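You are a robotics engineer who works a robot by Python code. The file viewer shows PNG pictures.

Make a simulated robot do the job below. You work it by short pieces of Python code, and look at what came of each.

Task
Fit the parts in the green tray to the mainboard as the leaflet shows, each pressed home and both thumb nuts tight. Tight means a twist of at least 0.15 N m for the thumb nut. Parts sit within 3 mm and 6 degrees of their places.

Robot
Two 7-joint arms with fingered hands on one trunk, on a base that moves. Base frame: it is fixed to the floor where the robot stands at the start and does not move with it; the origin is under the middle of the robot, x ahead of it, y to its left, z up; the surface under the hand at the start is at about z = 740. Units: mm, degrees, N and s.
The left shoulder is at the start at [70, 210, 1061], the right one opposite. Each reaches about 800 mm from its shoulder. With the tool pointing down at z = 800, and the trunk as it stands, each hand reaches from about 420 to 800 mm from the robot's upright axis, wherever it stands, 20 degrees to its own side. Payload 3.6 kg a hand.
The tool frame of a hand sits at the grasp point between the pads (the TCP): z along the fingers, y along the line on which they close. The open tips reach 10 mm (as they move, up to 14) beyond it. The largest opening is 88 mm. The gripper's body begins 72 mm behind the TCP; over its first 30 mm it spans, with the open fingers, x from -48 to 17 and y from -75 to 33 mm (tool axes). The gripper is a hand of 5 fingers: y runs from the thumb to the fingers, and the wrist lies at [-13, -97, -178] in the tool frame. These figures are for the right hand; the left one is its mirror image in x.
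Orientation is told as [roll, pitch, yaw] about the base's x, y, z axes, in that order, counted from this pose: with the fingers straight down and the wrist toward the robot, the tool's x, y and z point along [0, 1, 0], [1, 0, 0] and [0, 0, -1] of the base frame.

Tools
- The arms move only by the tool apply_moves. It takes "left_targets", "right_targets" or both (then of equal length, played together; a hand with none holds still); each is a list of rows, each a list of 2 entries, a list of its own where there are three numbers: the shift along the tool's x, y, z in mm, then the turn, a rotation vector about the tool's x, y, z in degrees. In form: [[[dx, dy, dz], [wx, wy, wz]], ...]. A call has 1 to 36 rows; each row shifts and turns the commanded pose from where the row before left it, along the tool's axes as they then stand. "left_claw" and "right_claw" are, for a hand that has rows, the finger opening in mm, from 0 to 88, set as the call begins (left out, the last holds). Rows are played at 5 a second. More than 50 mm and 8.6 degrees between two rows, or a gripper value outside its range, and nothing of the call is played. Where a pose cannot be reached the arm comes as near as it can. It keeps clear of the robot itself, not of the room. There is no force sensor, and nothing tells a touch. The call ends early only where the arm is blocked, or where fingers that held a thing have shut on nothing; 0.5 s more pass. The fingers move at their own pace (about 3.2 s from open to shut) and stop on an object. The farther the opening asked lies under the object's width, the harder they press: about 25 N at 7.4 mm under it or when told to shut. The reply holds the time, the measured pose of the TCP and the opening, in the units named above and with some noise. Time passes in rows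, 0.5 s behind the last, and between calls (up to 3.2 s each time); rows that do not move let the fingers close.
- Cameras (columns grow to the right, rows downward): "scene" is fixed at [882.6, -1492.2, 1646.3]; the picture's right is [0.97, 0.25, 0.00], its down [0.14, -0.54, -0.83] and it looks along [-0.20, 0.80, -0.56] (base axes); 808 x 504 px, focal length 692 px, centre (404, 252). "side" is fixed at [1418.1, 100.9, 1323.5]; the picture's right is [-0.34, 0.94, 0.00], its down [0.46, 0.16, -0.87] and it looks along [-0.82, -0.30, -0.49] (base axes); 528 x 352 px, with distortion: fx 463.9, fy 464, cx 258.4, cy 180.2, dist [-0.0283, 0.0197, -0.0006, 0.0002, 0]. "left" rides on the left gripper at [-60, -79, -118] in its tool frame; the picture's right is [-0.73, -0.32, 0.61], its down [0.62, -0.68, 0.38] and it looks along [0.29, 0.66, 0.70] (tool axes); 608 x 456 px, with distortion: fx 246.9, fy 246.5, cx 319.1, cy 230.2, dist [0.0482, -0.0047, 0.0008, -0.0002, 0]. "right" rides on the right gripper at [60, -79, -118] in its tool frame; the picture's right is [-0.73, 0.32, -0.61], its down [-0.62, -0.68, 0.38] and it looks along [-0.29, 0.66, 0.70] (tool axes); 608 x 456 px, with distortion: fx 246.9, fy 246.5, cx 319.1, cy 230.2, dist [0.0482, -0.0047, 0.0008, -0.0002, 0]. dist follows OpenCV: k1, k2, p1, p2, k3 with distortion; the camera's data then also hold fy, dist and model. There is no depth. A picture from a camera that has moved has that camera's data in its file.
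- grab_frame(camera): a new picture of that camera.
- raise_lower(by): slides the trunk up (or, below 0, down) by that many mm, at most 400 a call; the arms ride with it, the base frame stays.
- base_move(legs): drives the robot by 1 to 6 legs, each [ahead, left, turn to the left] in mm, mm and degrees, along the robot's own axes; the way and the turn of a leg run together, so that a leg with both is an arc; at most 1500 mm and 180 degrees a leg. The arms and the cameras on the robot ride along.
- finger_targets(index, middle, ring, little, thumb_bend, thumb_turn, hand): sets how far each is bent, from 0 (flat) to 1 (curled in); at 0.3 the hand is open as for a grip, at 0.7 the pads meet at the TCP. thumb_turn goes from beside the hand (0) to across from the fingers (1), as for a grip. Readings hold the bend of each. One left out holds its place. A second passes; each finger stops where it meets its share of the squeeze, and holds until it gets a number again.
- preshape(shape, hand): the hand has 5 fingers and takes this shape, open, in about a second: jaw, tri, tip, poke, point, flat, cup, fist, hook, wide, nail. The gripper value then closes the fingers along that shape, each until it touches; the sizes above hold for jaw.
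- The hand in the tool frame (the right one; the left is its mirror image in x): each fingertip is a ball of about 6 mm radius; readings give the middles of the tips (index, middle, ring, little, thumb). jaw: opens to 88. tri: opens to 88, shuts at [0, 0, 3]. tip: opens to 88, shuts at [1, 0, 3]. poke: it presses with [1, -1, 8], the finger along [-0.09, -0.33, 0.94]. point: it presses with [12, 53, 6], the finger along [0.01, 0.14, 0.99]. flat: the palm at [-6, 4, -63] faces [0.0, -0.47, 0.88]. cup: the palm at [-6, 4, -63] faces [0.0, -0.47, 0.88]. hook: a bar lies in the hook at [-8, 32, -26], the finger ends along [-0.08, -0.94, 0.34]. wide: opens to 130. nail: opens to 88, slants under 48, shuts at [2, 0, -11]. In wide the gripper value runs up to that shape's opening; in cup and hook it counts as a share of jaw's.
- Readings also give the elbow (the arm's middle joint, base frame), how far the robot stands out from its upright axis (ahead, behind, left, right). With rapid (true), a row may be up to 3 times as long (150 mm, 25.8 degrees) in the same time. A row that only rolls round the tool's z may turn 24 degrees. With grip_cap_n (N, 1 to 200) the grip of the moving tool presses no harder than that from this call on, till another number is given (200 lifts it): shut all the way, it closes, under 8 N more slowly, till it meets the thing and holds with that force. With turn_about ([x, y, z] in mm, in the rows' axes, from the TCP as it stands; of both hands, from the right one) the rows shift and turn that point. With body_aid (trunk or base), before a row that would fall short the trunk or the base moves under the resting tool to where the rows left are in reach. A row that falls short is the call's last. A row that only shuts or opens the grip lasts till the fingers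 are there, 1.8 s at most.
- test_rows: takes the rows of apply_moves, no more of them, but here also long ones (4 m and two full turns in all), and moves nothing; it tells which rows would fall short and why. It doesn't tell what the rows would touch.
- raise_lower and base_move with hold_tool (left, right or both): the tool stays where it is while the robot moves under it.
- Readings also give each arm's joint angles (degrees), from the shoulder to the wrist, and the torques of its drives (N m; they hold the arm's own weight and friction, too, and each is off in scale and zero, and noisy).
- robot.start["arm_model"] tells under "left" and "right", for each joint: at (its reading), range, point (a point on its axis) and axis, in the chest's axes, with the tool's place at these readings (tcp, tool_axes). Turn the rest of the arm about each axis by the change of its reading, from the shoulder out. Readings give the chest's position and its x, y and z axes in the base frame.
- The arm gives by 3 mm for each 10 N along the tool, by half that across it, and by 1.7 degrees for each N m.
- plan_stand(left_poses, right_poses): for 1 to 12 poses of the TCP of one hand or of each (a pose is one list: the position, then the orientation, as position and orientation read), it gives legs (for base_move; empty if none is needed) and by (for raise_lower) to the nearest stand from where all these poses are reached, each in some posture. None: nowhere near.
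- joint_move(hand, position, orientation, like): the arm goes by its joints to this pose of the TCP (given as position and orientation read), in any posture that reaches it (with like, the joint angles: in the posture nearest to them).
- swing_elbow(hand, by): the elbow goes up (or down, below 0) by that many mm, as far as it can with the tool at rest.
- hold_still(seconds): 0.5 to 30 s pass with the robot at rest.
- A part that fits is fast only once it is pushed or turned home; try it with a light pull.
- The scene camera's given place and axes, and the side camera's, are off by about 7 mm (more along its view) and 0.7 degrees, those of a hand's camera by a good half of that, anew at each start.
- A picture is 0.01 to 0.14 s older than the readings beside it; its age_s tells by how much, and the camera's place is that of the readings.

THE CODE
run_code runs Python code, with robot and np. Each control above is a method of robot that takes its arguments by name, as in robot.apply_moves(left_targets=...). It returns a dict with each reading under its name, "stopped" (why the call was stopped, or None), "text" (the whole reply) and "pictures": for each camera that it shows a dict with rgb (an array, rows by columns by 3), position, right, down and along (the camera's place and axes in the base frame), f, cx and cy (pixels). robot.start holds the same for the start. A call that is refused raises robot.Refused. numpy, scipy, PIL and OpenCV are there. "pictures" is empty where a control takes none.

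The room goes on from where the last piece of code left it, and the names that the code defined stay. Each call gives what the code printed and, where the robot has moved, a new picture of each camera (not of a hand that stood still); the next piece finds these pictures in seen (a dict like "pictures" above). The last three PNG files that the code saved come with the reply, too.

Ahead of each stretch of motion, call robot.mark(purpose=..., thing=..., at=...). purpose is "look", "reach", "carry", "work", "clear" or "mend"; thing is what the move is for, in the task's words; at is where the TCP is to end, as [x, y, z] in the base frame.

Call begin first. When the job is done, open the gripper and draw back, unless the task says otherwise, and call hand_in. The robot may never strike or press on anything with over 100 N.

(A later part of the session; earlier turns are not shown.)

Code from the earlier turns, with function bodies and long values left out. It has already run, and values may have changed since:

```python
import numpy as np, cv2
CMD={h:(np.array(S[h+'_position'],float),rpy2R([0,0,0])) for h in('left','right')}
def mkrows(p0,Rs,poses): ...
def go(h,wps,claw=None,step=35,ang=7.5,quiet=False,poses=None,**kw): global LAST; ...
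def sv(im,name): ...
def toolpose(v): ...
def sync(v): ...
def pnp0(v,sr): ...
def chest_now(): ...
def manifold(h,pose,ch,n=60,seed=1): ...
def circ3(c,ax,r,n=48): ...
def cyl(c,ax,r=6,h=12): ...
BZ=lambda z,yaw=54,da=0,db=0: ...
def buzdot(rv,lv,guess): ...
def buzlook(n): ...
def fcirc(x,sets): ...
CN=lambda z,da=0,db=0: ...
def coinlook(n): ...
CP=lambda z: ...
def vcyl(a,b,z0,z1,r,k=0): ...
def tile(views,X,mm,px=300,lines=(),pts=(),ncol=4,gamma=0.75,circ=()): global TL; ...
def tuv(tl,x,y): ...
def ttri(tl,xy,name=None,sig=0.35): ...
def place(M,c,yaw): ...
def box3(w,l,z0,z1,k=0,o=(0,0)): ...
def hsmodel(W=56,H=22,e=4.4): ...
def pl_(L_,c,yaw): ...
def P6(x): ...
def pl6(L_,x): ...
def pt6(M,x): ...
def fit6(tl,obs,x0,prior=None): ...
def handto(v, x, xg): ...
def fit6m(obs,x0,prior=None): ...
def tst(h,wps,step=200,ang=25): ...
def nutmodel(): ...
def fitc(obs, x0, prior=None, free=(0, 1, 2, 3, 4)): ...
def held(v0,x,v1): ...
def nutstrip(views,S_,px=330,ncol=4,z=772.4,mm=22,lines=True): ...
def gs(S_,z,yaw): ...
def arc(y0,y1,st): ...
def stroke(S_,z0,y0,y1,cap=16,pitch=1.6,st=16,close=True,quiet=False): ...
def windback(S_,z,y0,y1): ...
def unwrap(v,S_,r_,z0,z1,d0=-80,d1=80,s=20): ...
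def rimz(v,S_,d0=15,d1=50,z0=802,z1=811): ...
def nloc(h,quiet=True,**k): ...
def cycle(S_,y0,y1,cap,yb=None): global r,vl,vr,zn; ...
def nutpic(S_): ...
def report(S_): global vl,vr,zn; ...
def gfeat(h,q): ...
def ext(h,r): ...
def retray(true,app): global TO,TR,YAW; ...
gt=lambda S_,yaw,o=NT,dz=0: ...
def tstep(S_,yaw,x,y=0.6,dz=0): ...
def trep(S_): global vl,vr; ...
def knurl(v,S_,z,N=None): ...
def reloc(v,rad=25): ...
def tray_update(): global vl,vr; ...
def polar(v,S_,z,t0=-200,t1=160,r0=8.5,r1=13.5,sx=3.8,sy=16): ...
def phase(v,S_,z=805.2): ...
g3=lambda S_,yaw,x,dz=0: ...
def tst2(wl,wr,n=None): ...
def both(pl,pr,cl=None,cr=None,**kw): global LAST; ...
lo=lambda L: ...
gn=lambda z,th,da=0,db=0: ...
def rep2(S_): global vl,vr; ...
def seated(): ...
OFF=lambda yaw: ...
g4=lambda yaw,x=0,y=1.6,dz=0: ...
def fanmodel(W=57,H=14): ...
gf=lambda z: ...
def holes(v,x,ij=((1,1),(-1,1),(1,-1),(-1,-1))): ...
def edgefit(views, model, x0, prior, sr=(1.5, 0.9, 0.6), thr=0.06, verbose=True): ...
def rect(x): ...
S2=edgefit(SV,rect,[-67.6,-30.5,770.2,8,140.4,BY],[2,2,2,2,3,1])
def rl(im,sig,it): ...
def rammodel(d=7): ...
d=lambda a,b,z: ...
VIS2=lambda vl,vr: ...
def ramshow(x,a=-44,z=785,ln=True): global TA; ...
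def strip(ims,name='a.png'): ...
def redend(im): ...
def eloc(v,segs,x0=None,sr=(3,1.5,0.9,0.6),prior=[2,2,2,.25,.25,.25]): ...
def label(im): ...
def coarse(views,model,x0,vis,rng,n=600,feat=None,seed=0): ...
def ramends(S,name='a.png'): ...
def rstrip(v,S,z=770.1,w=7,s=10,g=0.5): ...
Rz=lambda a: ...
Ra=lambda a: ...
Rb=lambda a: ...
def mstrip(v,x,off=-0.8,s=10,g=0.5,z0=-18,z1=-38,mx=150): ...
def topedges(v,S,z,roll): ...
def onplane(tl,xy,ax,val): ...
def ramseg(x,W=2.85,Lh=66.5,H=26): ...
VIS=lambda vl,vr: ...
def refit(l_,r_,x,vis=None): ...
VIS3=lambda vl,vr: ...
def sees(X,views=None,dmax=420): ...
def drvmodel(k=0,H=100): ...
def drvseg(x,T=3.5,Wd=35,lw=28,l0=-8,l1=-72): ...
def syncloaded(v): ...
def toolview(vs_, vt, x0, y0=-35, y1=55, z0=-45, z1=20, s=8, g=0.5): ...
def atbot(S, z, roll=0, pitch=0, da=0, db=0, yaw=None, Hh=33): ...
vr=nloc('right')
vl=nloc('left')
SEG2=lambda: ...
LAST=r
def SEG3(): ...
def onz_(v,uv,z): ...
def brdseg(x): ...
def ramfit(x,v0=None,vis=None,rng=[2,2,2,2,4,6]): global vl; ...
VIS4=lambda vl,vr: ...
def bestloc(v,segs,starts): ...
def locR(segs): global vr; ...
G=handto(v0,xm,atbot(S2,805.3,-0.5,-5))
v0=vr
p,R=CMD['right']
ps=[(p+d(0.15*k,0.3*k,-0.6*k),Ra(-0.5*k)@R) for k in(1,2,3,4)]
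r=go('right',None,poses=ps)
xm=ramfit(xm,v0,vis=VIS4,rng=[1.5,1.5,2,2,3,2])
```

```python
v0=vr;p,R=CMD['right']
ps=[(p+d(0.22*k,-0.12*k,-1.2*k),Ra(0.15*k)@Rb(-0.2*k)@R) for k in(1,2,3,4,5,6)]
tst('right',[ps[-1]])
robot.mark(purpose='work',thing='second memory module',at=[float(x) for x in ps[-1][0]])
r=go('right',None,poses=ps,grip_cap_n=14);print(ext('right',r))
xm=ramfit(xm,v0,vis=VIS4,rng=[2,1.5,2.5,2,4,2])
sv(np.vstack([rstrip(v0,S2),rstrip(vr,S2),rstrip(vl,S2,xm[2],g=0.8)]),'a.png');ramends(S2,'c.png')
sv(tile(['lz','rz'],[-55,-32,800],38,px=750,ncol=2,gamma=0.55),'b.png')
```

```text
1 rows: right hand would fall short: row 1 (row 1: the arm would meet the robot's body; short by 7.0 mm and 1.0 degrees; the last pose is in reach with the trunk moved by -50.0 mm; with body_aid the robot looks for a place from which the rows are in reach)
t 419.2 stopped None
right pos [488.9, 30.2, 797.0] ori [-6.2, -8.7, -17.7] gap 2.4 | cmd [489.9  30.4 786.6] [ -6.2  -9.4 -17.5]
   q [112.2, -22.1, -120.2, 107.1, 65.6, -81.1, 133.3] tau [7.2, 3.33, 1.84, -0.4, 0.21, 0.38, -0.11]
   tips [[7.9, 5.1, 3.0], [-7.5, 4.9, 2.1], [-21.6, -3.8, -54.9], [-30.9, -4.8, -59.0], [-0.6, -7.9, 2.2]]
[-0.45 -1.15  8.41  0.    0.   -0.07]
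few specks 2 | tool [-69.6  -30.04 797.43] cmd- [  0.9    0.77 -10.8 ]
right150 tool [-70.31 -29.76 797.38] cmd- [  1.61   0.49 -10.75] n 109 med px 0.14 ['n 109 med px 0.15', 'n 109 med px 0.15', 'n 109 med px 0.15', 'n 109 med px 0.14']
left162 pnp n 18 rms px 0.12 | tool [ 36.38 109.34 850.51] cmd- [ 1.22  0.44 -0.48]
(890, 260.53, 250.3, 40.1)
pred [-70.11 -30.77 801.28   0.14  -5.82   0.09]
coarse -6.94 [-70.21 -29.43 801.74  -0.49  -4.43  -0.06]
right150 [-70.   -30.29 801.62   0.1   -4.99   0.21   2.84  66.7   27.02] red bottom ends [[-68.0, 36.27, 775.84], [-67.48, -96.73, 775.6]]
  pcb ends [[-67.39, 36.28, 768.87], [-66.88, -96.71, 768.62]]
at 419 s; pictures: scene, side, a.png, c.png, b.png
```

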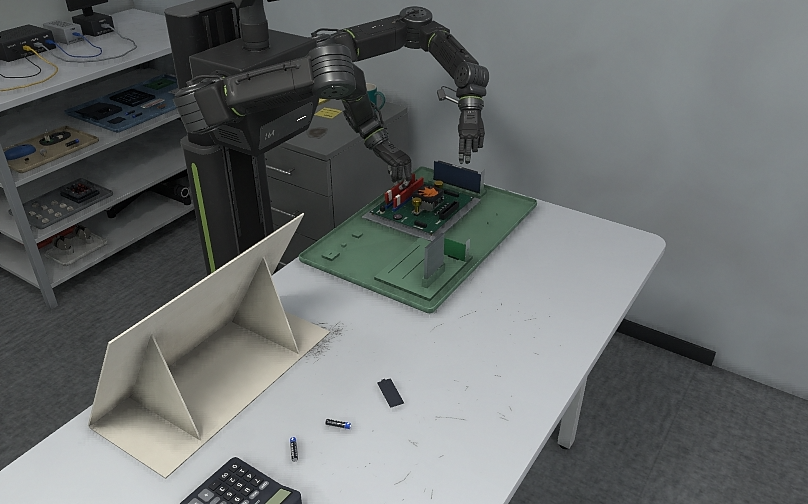

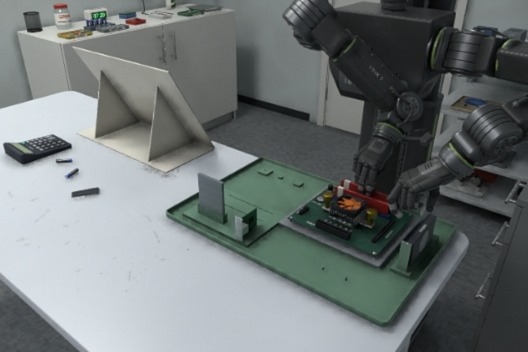

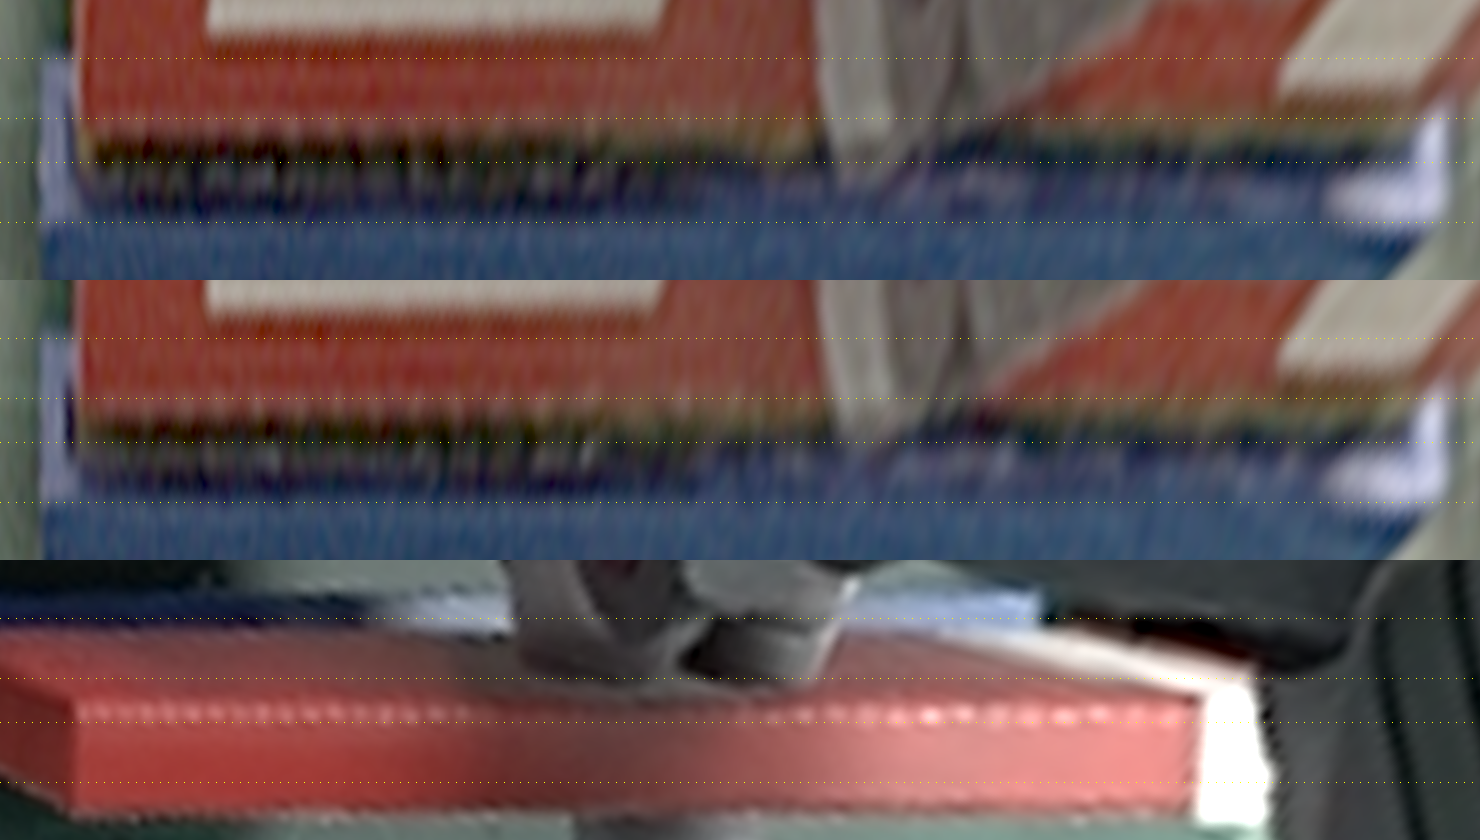

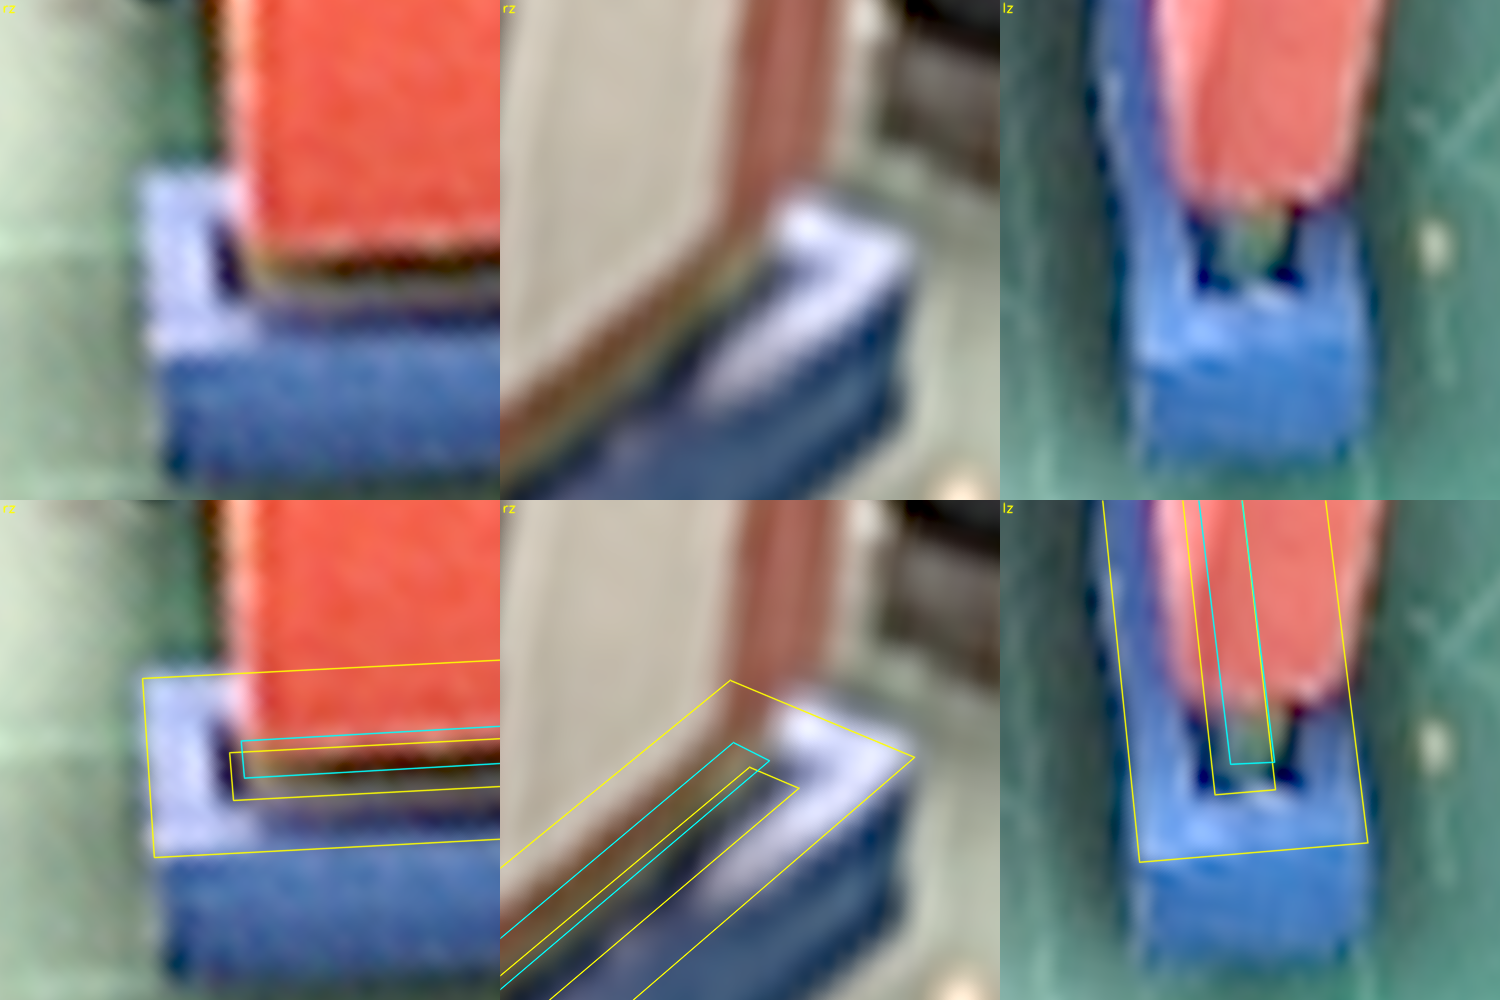

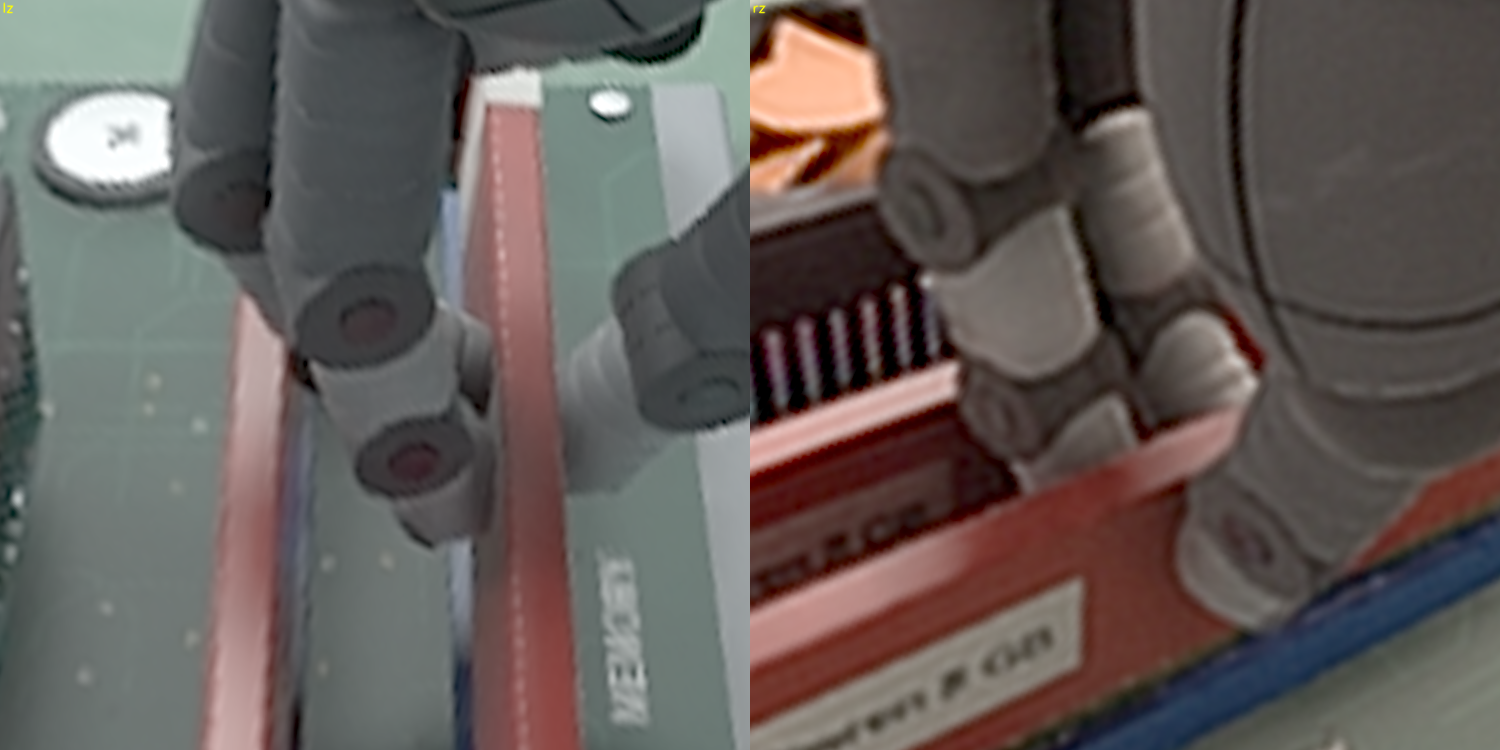

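```python
print([l for l in LAST['text'].split('\n') if not l.startswith(('left','right_','chest'))])
p,R=CMD['right']
for dz in(0,3,6,-3):
    print(dz,end=' ');tst('right',[(p+d(0,0,dz+0.01),R)])
for ro,pi,ya in[(3,0,0),(6,0,0),(6,-3,0),(3,0,4),(6,-3,4),(6,-6,4),(3,-3,8),(9,-6,0)]:
    print(ro,pi,ya,end=' ');R2=Rz(ya)@Ra(ro)@Rb(pi)@R;tst('right',[(p+d(0,0,5),R2),(p,R2),(p+d(0,0,-8),R2)])
```

```text
['t: 419.2', "right joints allow a turn about the tool's z of: [0.0, -90.0]", 'trunk travel left (down, up): [-594.0, 346.0]', 'robot x, y, heading: [98.8, 25.3, -18.6]', 'stands out: [534.0, 267.0, 567.0, 278.0]']
0 1 rows: every row is in reach
3 1 rows: every row is in reach
6 1 rows: every row is in reach
-3 1 rows: every row is in reach
3 0 0 3 rows: every row is in reach
6 0 0 3 rows: every row is in reach
6 -3 0 3 rows: every row is in reach
3 0 4 3 rows: every row is in reach
6 -3 4 3 rows: every row is in reach
6 -6 4 3 rows: right hand would fall short: row 2, 3 (row 2: the arm would meet the robot's body; short by 5.0 mm and 0.0 degrees; the last pose is in reach with the trunk moved by -50.0 mm; with body_aid the robot looks for a place from which the rows are in reach)
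3 -3 8 3 rows: every row is in reach
9 -6 0 3 rows: right hand would fall short: row 1, 2, 3 (row 1: the arm would meet the robot's body; short by 2.0 mm and 5.0 degrees; the last pose is in reach with the trunk moved by -50.0 mm; with body_aid the robot looks for a place from which the rows are in reach)
at 419 s; pictures: scene, side
```

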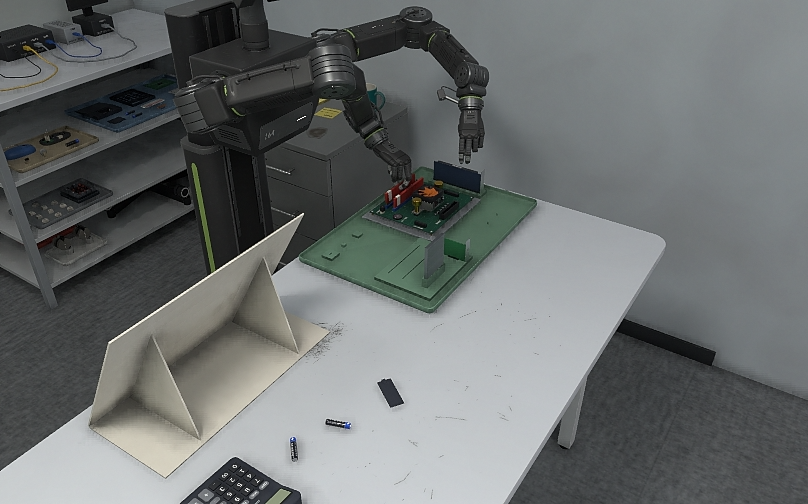

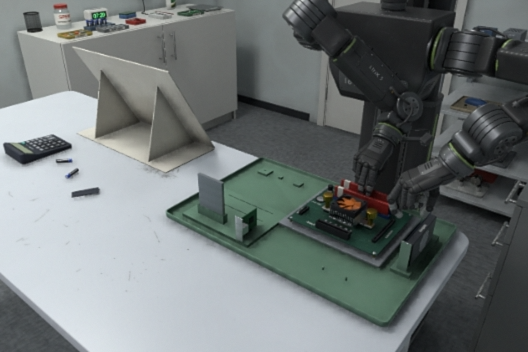

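```python
v0=vr;p,R=CMD['right']
ps=[(p+d(-0.2,-0.2,3),Ra(0.7)@R),(p+d(-0.2,-0.4,2),Ra(1.4)@R),(p+d(-0.2,-0.5,1),Ra(2)@R),(p+d(-0.2,-0.5,0.5),Ra(2)@R)]
print(robot.test_rows(right_targets=mkrows(p,R,ps))['text'][:300])
r=go('right',None,poses=ps);print(ext('right',r))
xm=ramfit(xm,v0,vis=VIS4,rng=[2,1.5,2.5,2,4,2])
sv(np.vstack([rstrip(v0,S2),rstrip(vr,S2),rstrip(vl,S2,xm[2],g=0.8)]),'a.png');ramends(S2,'c.png')
sv(tile(['lz','rz'],[-55,-32,800],38,px=750,ncol=2,gamma=0.55),'b.png')
```

```text
every row is in reach
right fingertips at the last pose, as now bent (base frame): [[497.0, 36.0, 792.0], [492.0, 22.0, 794.0], [472.0, 18.0, 850.0], [468.0, 9.0, 854.0], [482.0, 31.0, 792.0]]
t 420.3 stopped None
right pos [488.8, 30.5, 797.1] ori [-4.2, -8.8, -18.2] gap 1.9 | cmd [489.6  30.  787.1] [ -4.1  -9.5 -17.8]
   q [112.0, -21.3, -120.2, 108.4, 64.0, -80.7, 135.3] tau [7.15, 2.99, 1.57, -0.06, 0.25, 0.21, -0.08]
   tips [[6.7, 5.8, 2.6], [-7.9, 6.8, 3.3], [-21.6, -3.8, -54.9], [-30.9, -4.8, -59.0], [-0.6, -8.0, 2.3]]
[-0.28 -0.63  8.29 -0.    0.01  0.  ]
few specks 1 | tool [-70.11 -29.79 797.54] cmd- [  1.21   0.02 -10.42]
right151 tool [-70.42 -29.57 797.54] cmd- [  1.52  -0.2  -10.41] n 113 med px 0.15 ['n 112 med px 0.16', 'n 112 med px 0.16', 'n 113 med px 0.15', 'n 113 med px 0.16']
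left163 pnp n 20 rms px 0.19 | tool [ 36.47 109.49 850.74] cmd- [ 1.14  0.29 -0.71]
(868, 259.81, 251.57, 38.6)
pred [-70.11 -30.24 801.76   2.05  -4.96  -0.04]
coarse -7.25 [-70.02 -29.8  801.63  -0.45  -4.47  -0.03]
right151 [-69.95 -30.16 801.68  -0.02  -4.87   0.18   2.83  66.5   27.04] red bottom ends [[-67.95, 36.34, 775.76], [-67.53, -96.66, 775.79]]
  pcb ends [[-67.35, 36.34, 768.78], [-66.94, -96.66, 768.82]]
at 420 s; pictures: scene, side, a.png, c.png, b.png
```

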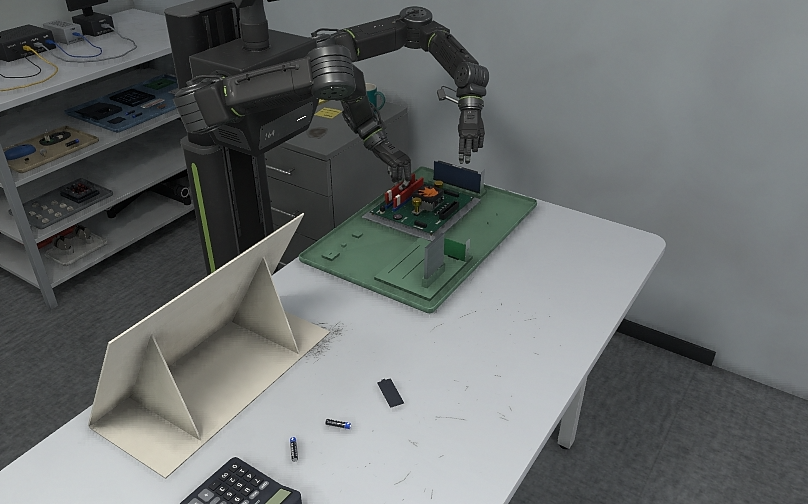

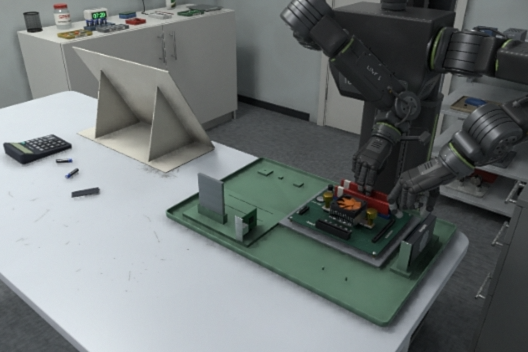

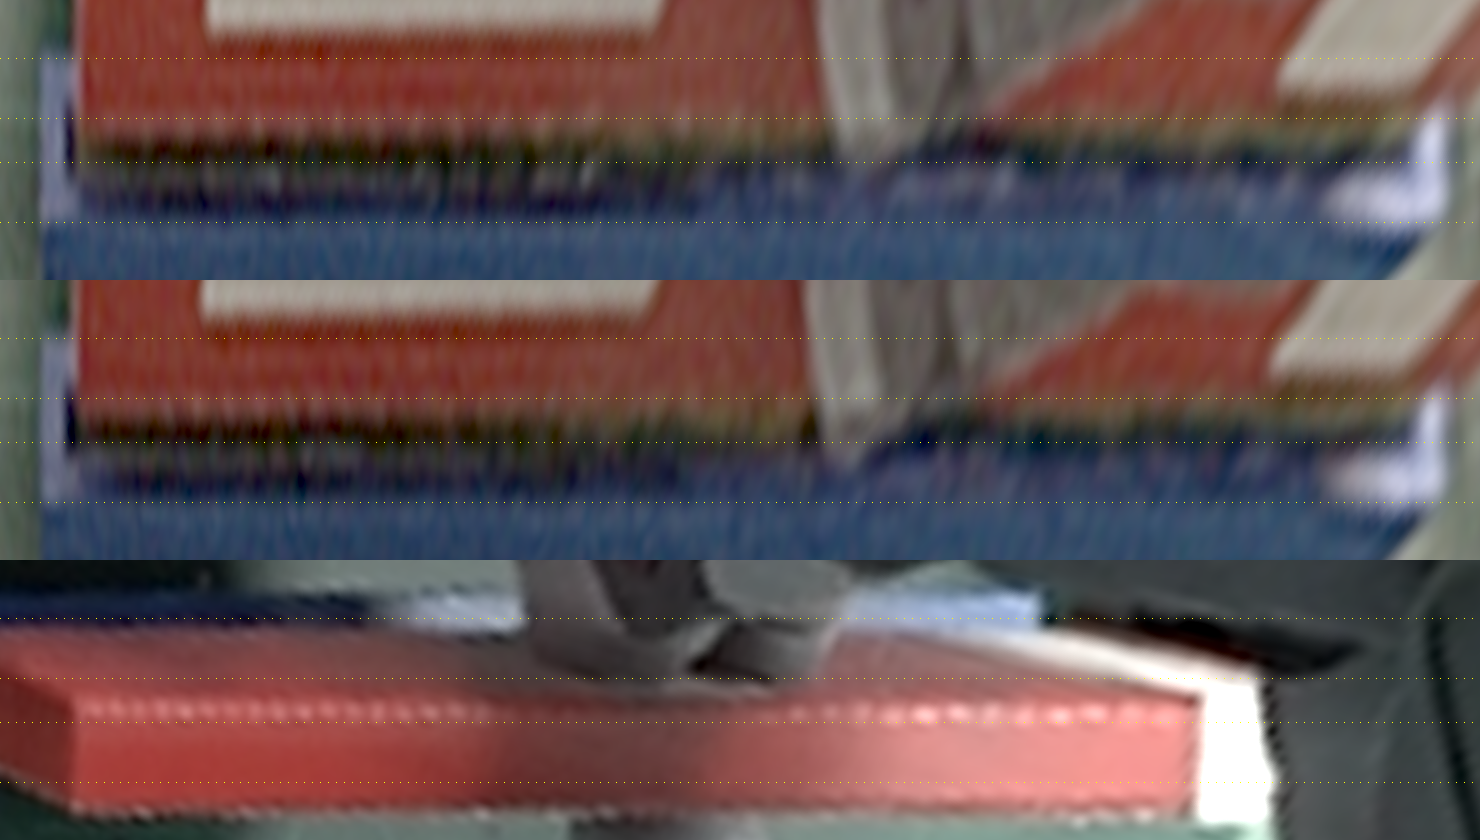

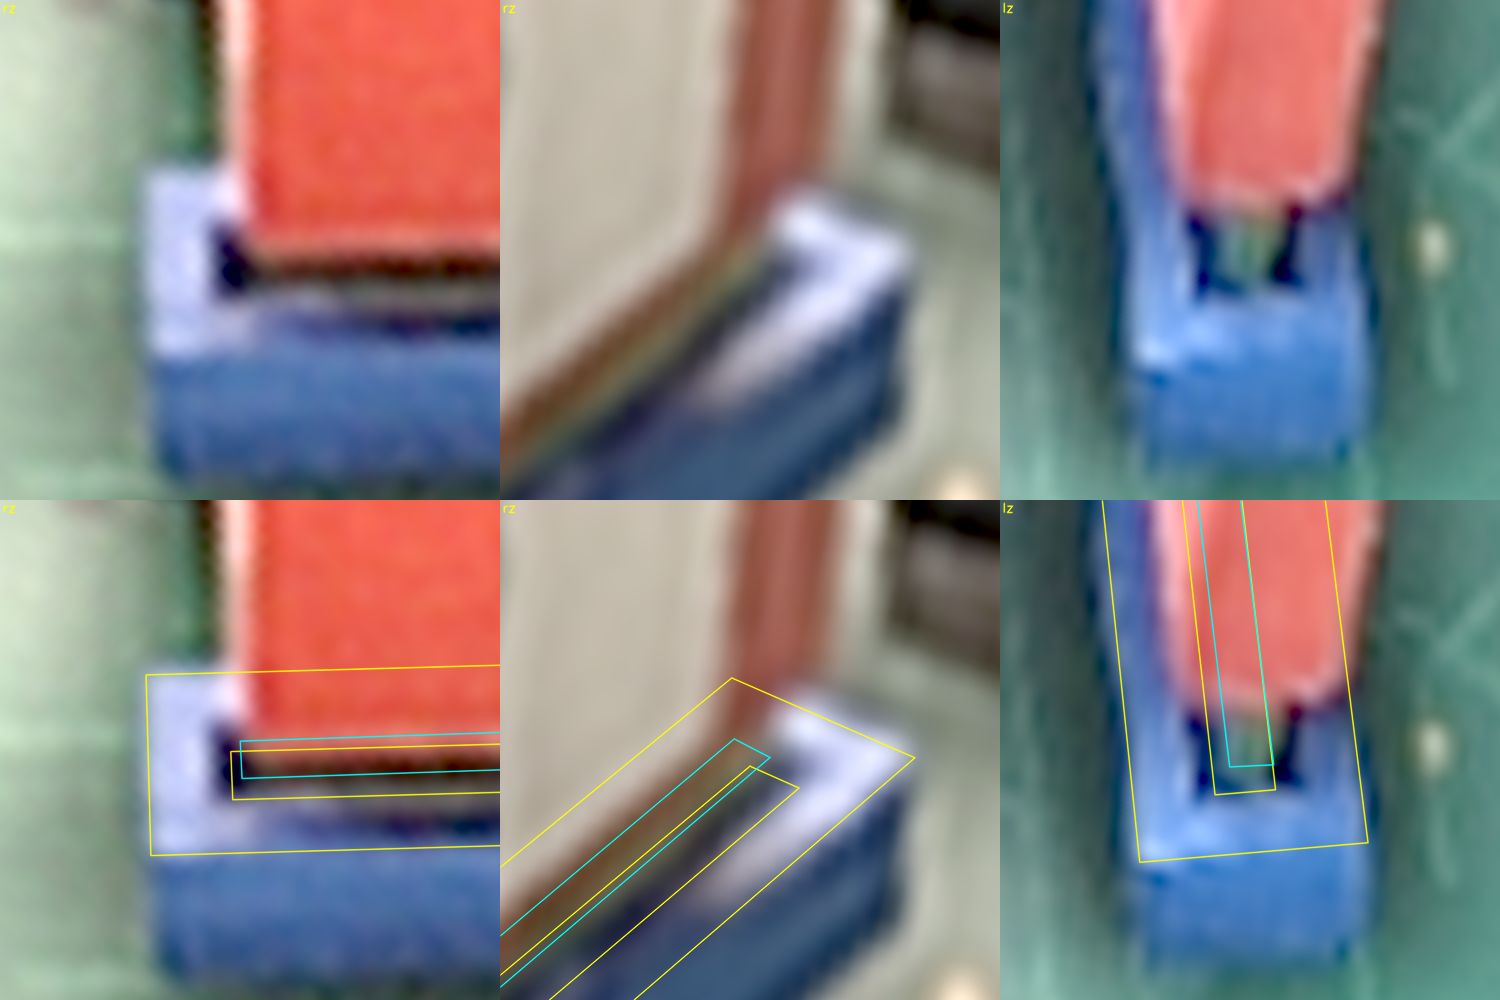

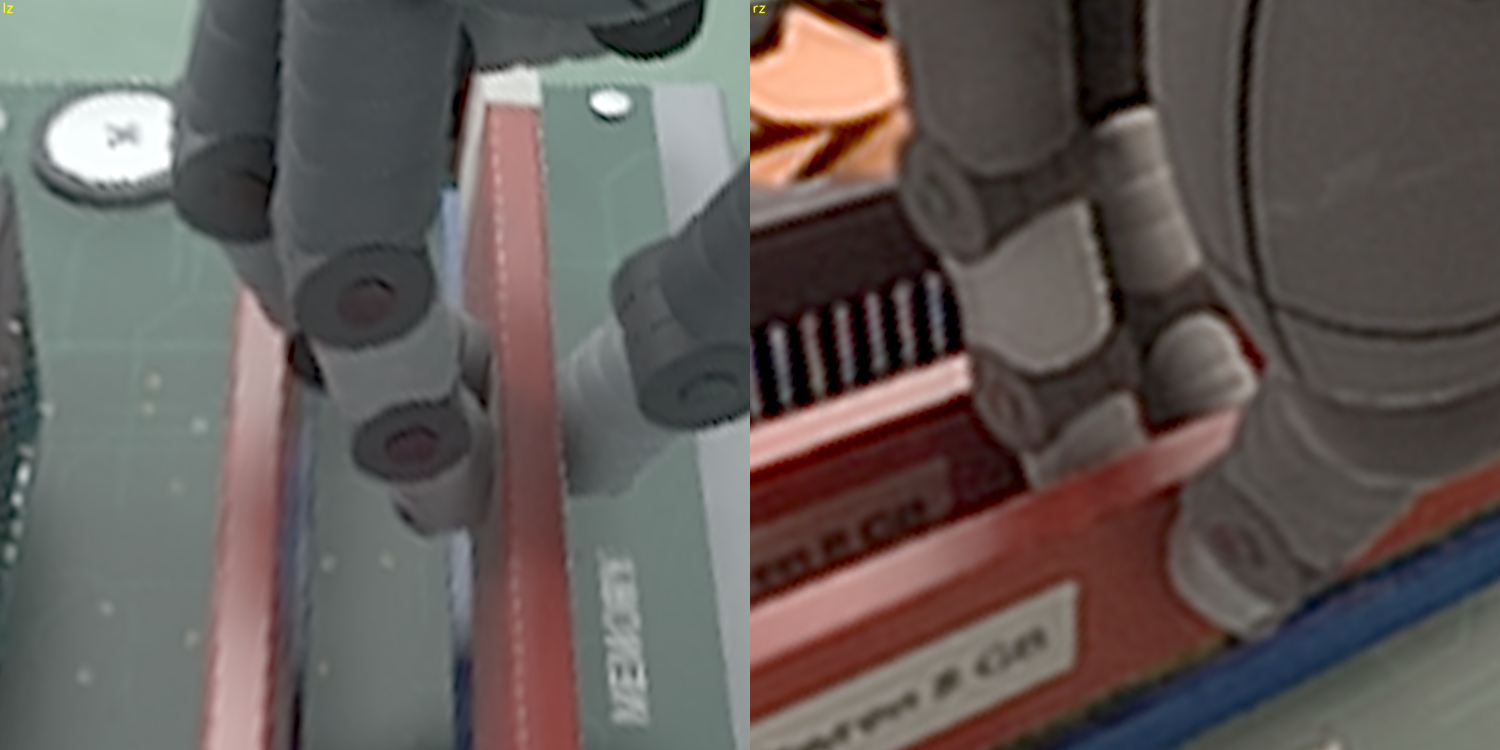

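```python
v0=vr;p,R=toolpose(vr);p=p+d(0,0,-4);CMD['right']=(p,R)
ps=[(p+d(0.25*k,-0.08*k,-1.2*k),Ra(0.4*k)@Rb(-0.2*k)@R) for k in(1,2,3,4,5,6)]
def ok(h,ps):
    t=robot.test_rows(**{h+'_targets':mkrows(*CMD[h],ps)})['text'].split('\n')[0]
    assert 'every row' in t,t
ok('right',ps)
r=go('right',None,poses=ps);print(ext('right',r))
xm=ramfit(np.r_[-69,-30.2,800,0,-3,0],vis=VIS4,rng=[2,1.5,2.5,2,4,1])
sv(np.vstack([rstrip(v0,S2),rstrip(vr,S2),rstrip(vl,S2,xm[2],g=0.8)]),'a.png');ramends(S2,'c.png')
sv(tile(['lz','rz'],[-55,-32,800],38,px=750,ncol=2,gamma=0.55),'b.png')
```

```text
t 421.9 stopped None
right pos [491.0, 30.9, 796.6] ori [-1.7, -9.9, -18.5] gap 2.8 | cmd [489.4  29.7 786.3] [ -1.7 -10.  -18.4]
   q [111.4, -20.7, -121.1, 109.6, 60.8, -80.3, 138.6] tau [4.23, 1.97, -0.86, 0.17, 0.86, 1.23, -0.15]
   tips [[7.0, 6.5, 3.4], [-8.1, 6.2, 2.5], [-21.6, -3.8, -54.9], [-30.9, -4.8, -59.0], [-1.1, -6.3, 1.7]]
[-3.19 -2.18 20.64  0.    0.   -0.02]
few specks 2 | tool [-68.28 -29.1  796.1 ] cmd- [-0.64 -0.95 -9.76]
right152 tool [-69.68 -29.58 794.88] cmd- [ 0.76 -0.46 -8.55] n 111 med px 0.13 ['n 82 med px 0.17', 'n 111 med px 0.13', 'n 112 med px 0.14', 'n 111 med px 0.13']
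left164 pnp n 17 rms px 0.13 | tool [ 35.85 109.26 850.93] cmd- [ 1.75  0.52 -0.9 ]
(941, 260.1, 251.92, 36.8)
coarse -7.5 [-68.48 -29.65 800.48  -0.73  -1.83   0.09]
right152 [-68.4  -29.74 800.47  -0.38  -1.68   0.31   2.84  66.56  26.37] red bottom ends [[-67.98, 36.59, 774.04], [-67.29, -96.4, 774.92]]
  pcb ends [[-67.78, 36.55, 767.05], [-67.09, -96.45, 767.92]]
at 422 s; pictures: scene, side, a.png, c.png, b.png
```

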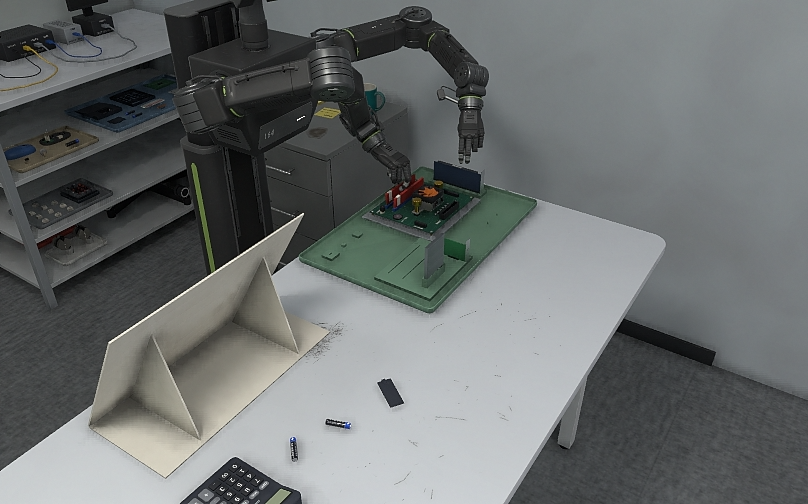

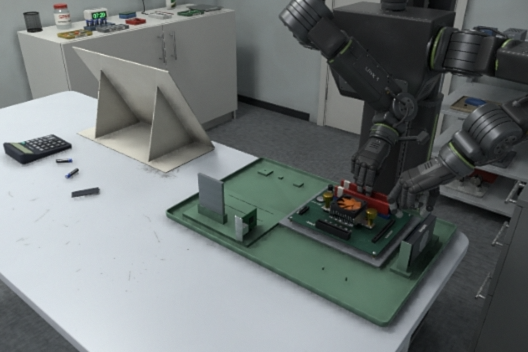

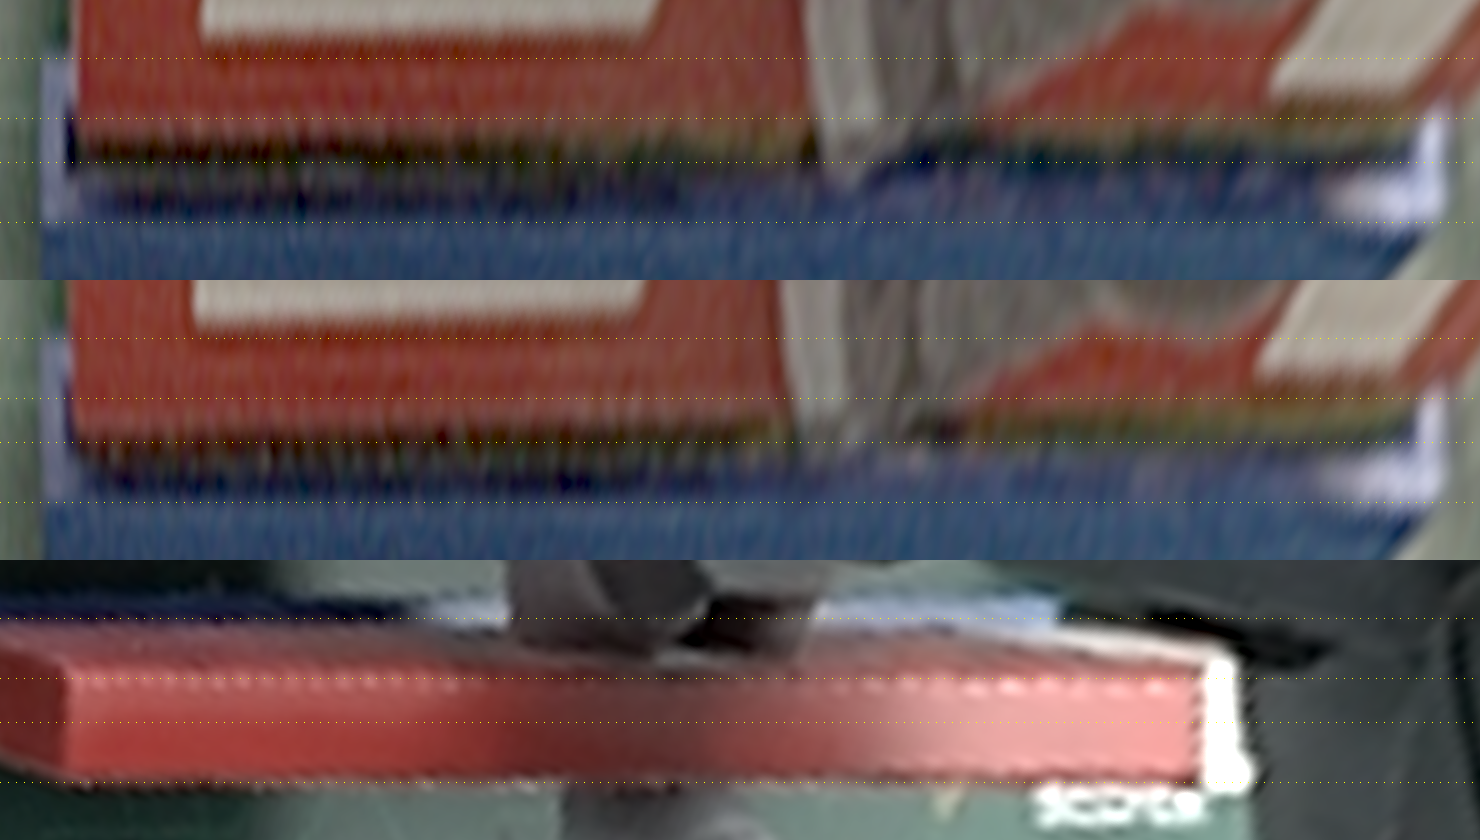

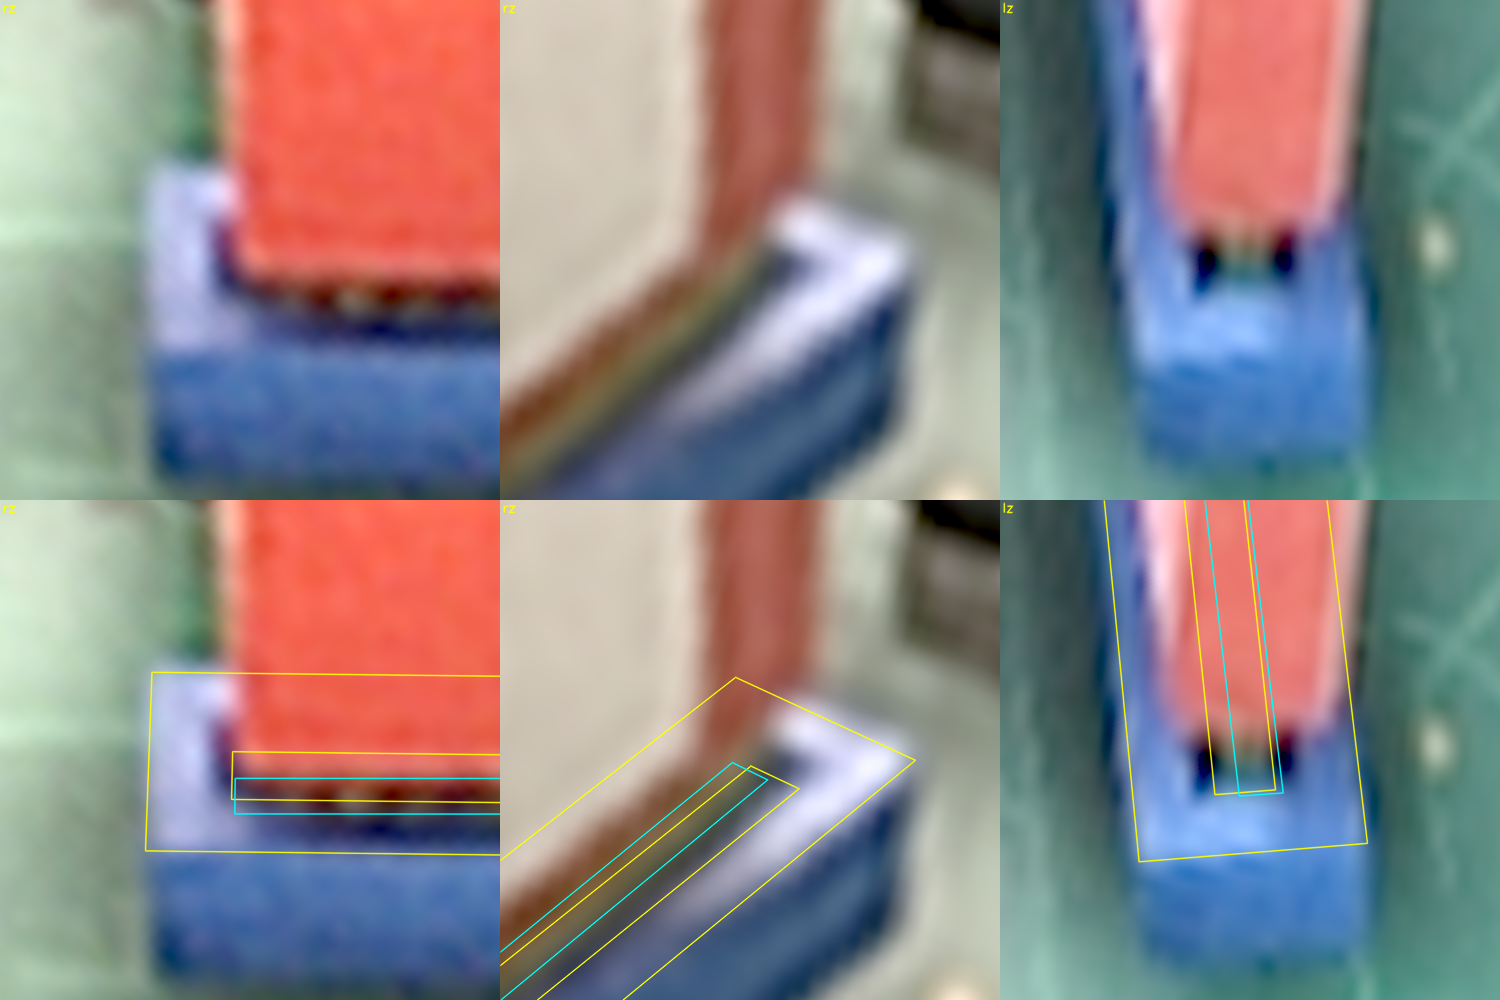

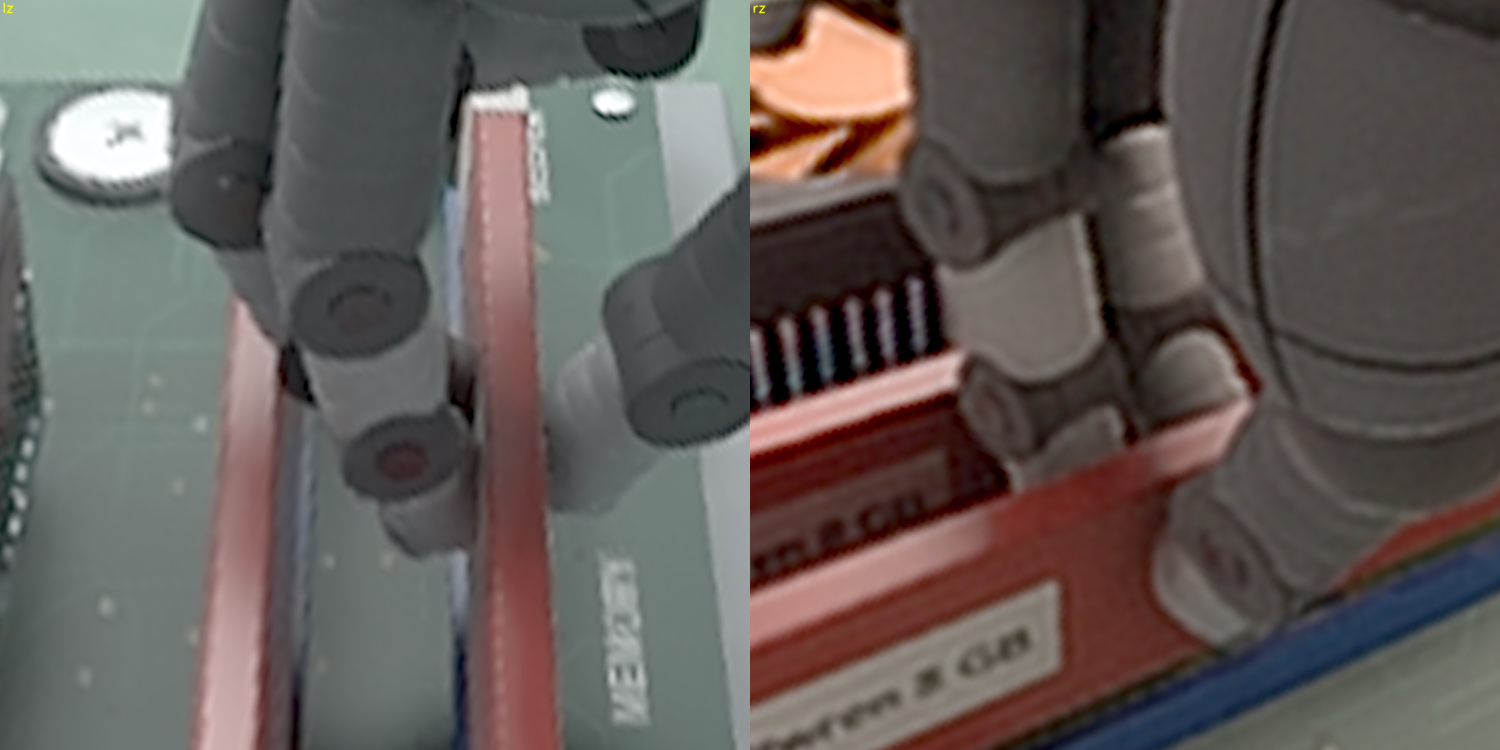

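```python
v0=vr;p,R=CMD['right']
ps=[(p+d(-0.02*k,-0.1*k,-1.1*k),Ra(0.3*k)@Rb(-0.35*k)@R) for k in(1,2,3,4,5,6)]
ok('right',ps)
r=go('right',None,poses=ps,grip_cap_n=20);print(ext('right',r))
xm=ramfit(np.r_[-68.5,-30.2,798.5,0,-2,0],vis=VIS4,rng=[3,1.5,2.5,2,6,1])
sv(np.vstack([rstrip(v0,S2),rstrip(vr,S2),rstrip(vl,S2,xm[2],g=0.8)]),'a.png');ramends(S2,'c.png')
sv(tile(['lz','rz'],[-55,-32,800],38,px=750,ncol=2,gamma=0.55),'b.png')
```

```text
t 423.5 stopped None
right pos [489.6, 29.8, 792.1] ori [-0.1, -12.4, -18.5] gap 4.1 | cmd [489.1  29.2 779.7] [  0.1 -12.1 -18.8]
   q [110.9, -21.5, -122.3, 110.6, 57.7, -81.6, 142.2] tau [0.55, 1.52, -3.29, 1.96, 2.12, 1.89, -0.24]
   tips [[5.8, 7.1, 3.3], [-10.2, 7.0, 2.7], [-21.6, -3.8, -54.9], [-30.9, -4.8, -59.0], [-0.8, -4.8, 1.1]]
[-2.57  0.25 29.61 -0.    0.01  0.13]
few specks 2 | tool [-69.06 -29.86 792.35] cmd- [  0.02  -0.79 -12.62]
right153 tool [-69.72 -29.23 792.46] cmd- [  0.68  -1.42 -12.72] n 113 med px 0.13 ['n 113 med px 0.13', 'n 113 med px 0.14', 'n 76 med px 0.39', 'n 113 med px 0.14']
left165 pnp n 18 rms px 0.20 | tool [ 35.4  109.29 851.36] cmd- [ 2.2   0.49 -1.33]
(1082, 263.15, 250.1, 36.5)
coarse -7.6 [-65.72 -30.14 799.49   0.03   3.35   0.01]
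right153 [-65.16 -30.29 799.37   0.29   3.     0.32   3.3   66.5   26.52] red bottom ends [[-66.87, 36.33, 773.74], [-66.17, -96.66, 773.07]]
  pcb ends [[-67.24, 36.37, 766.75], [-66.54, -96.63, 766.08]]
at 424 s; pictures: scene, side, a.png, c.png, b.png
```

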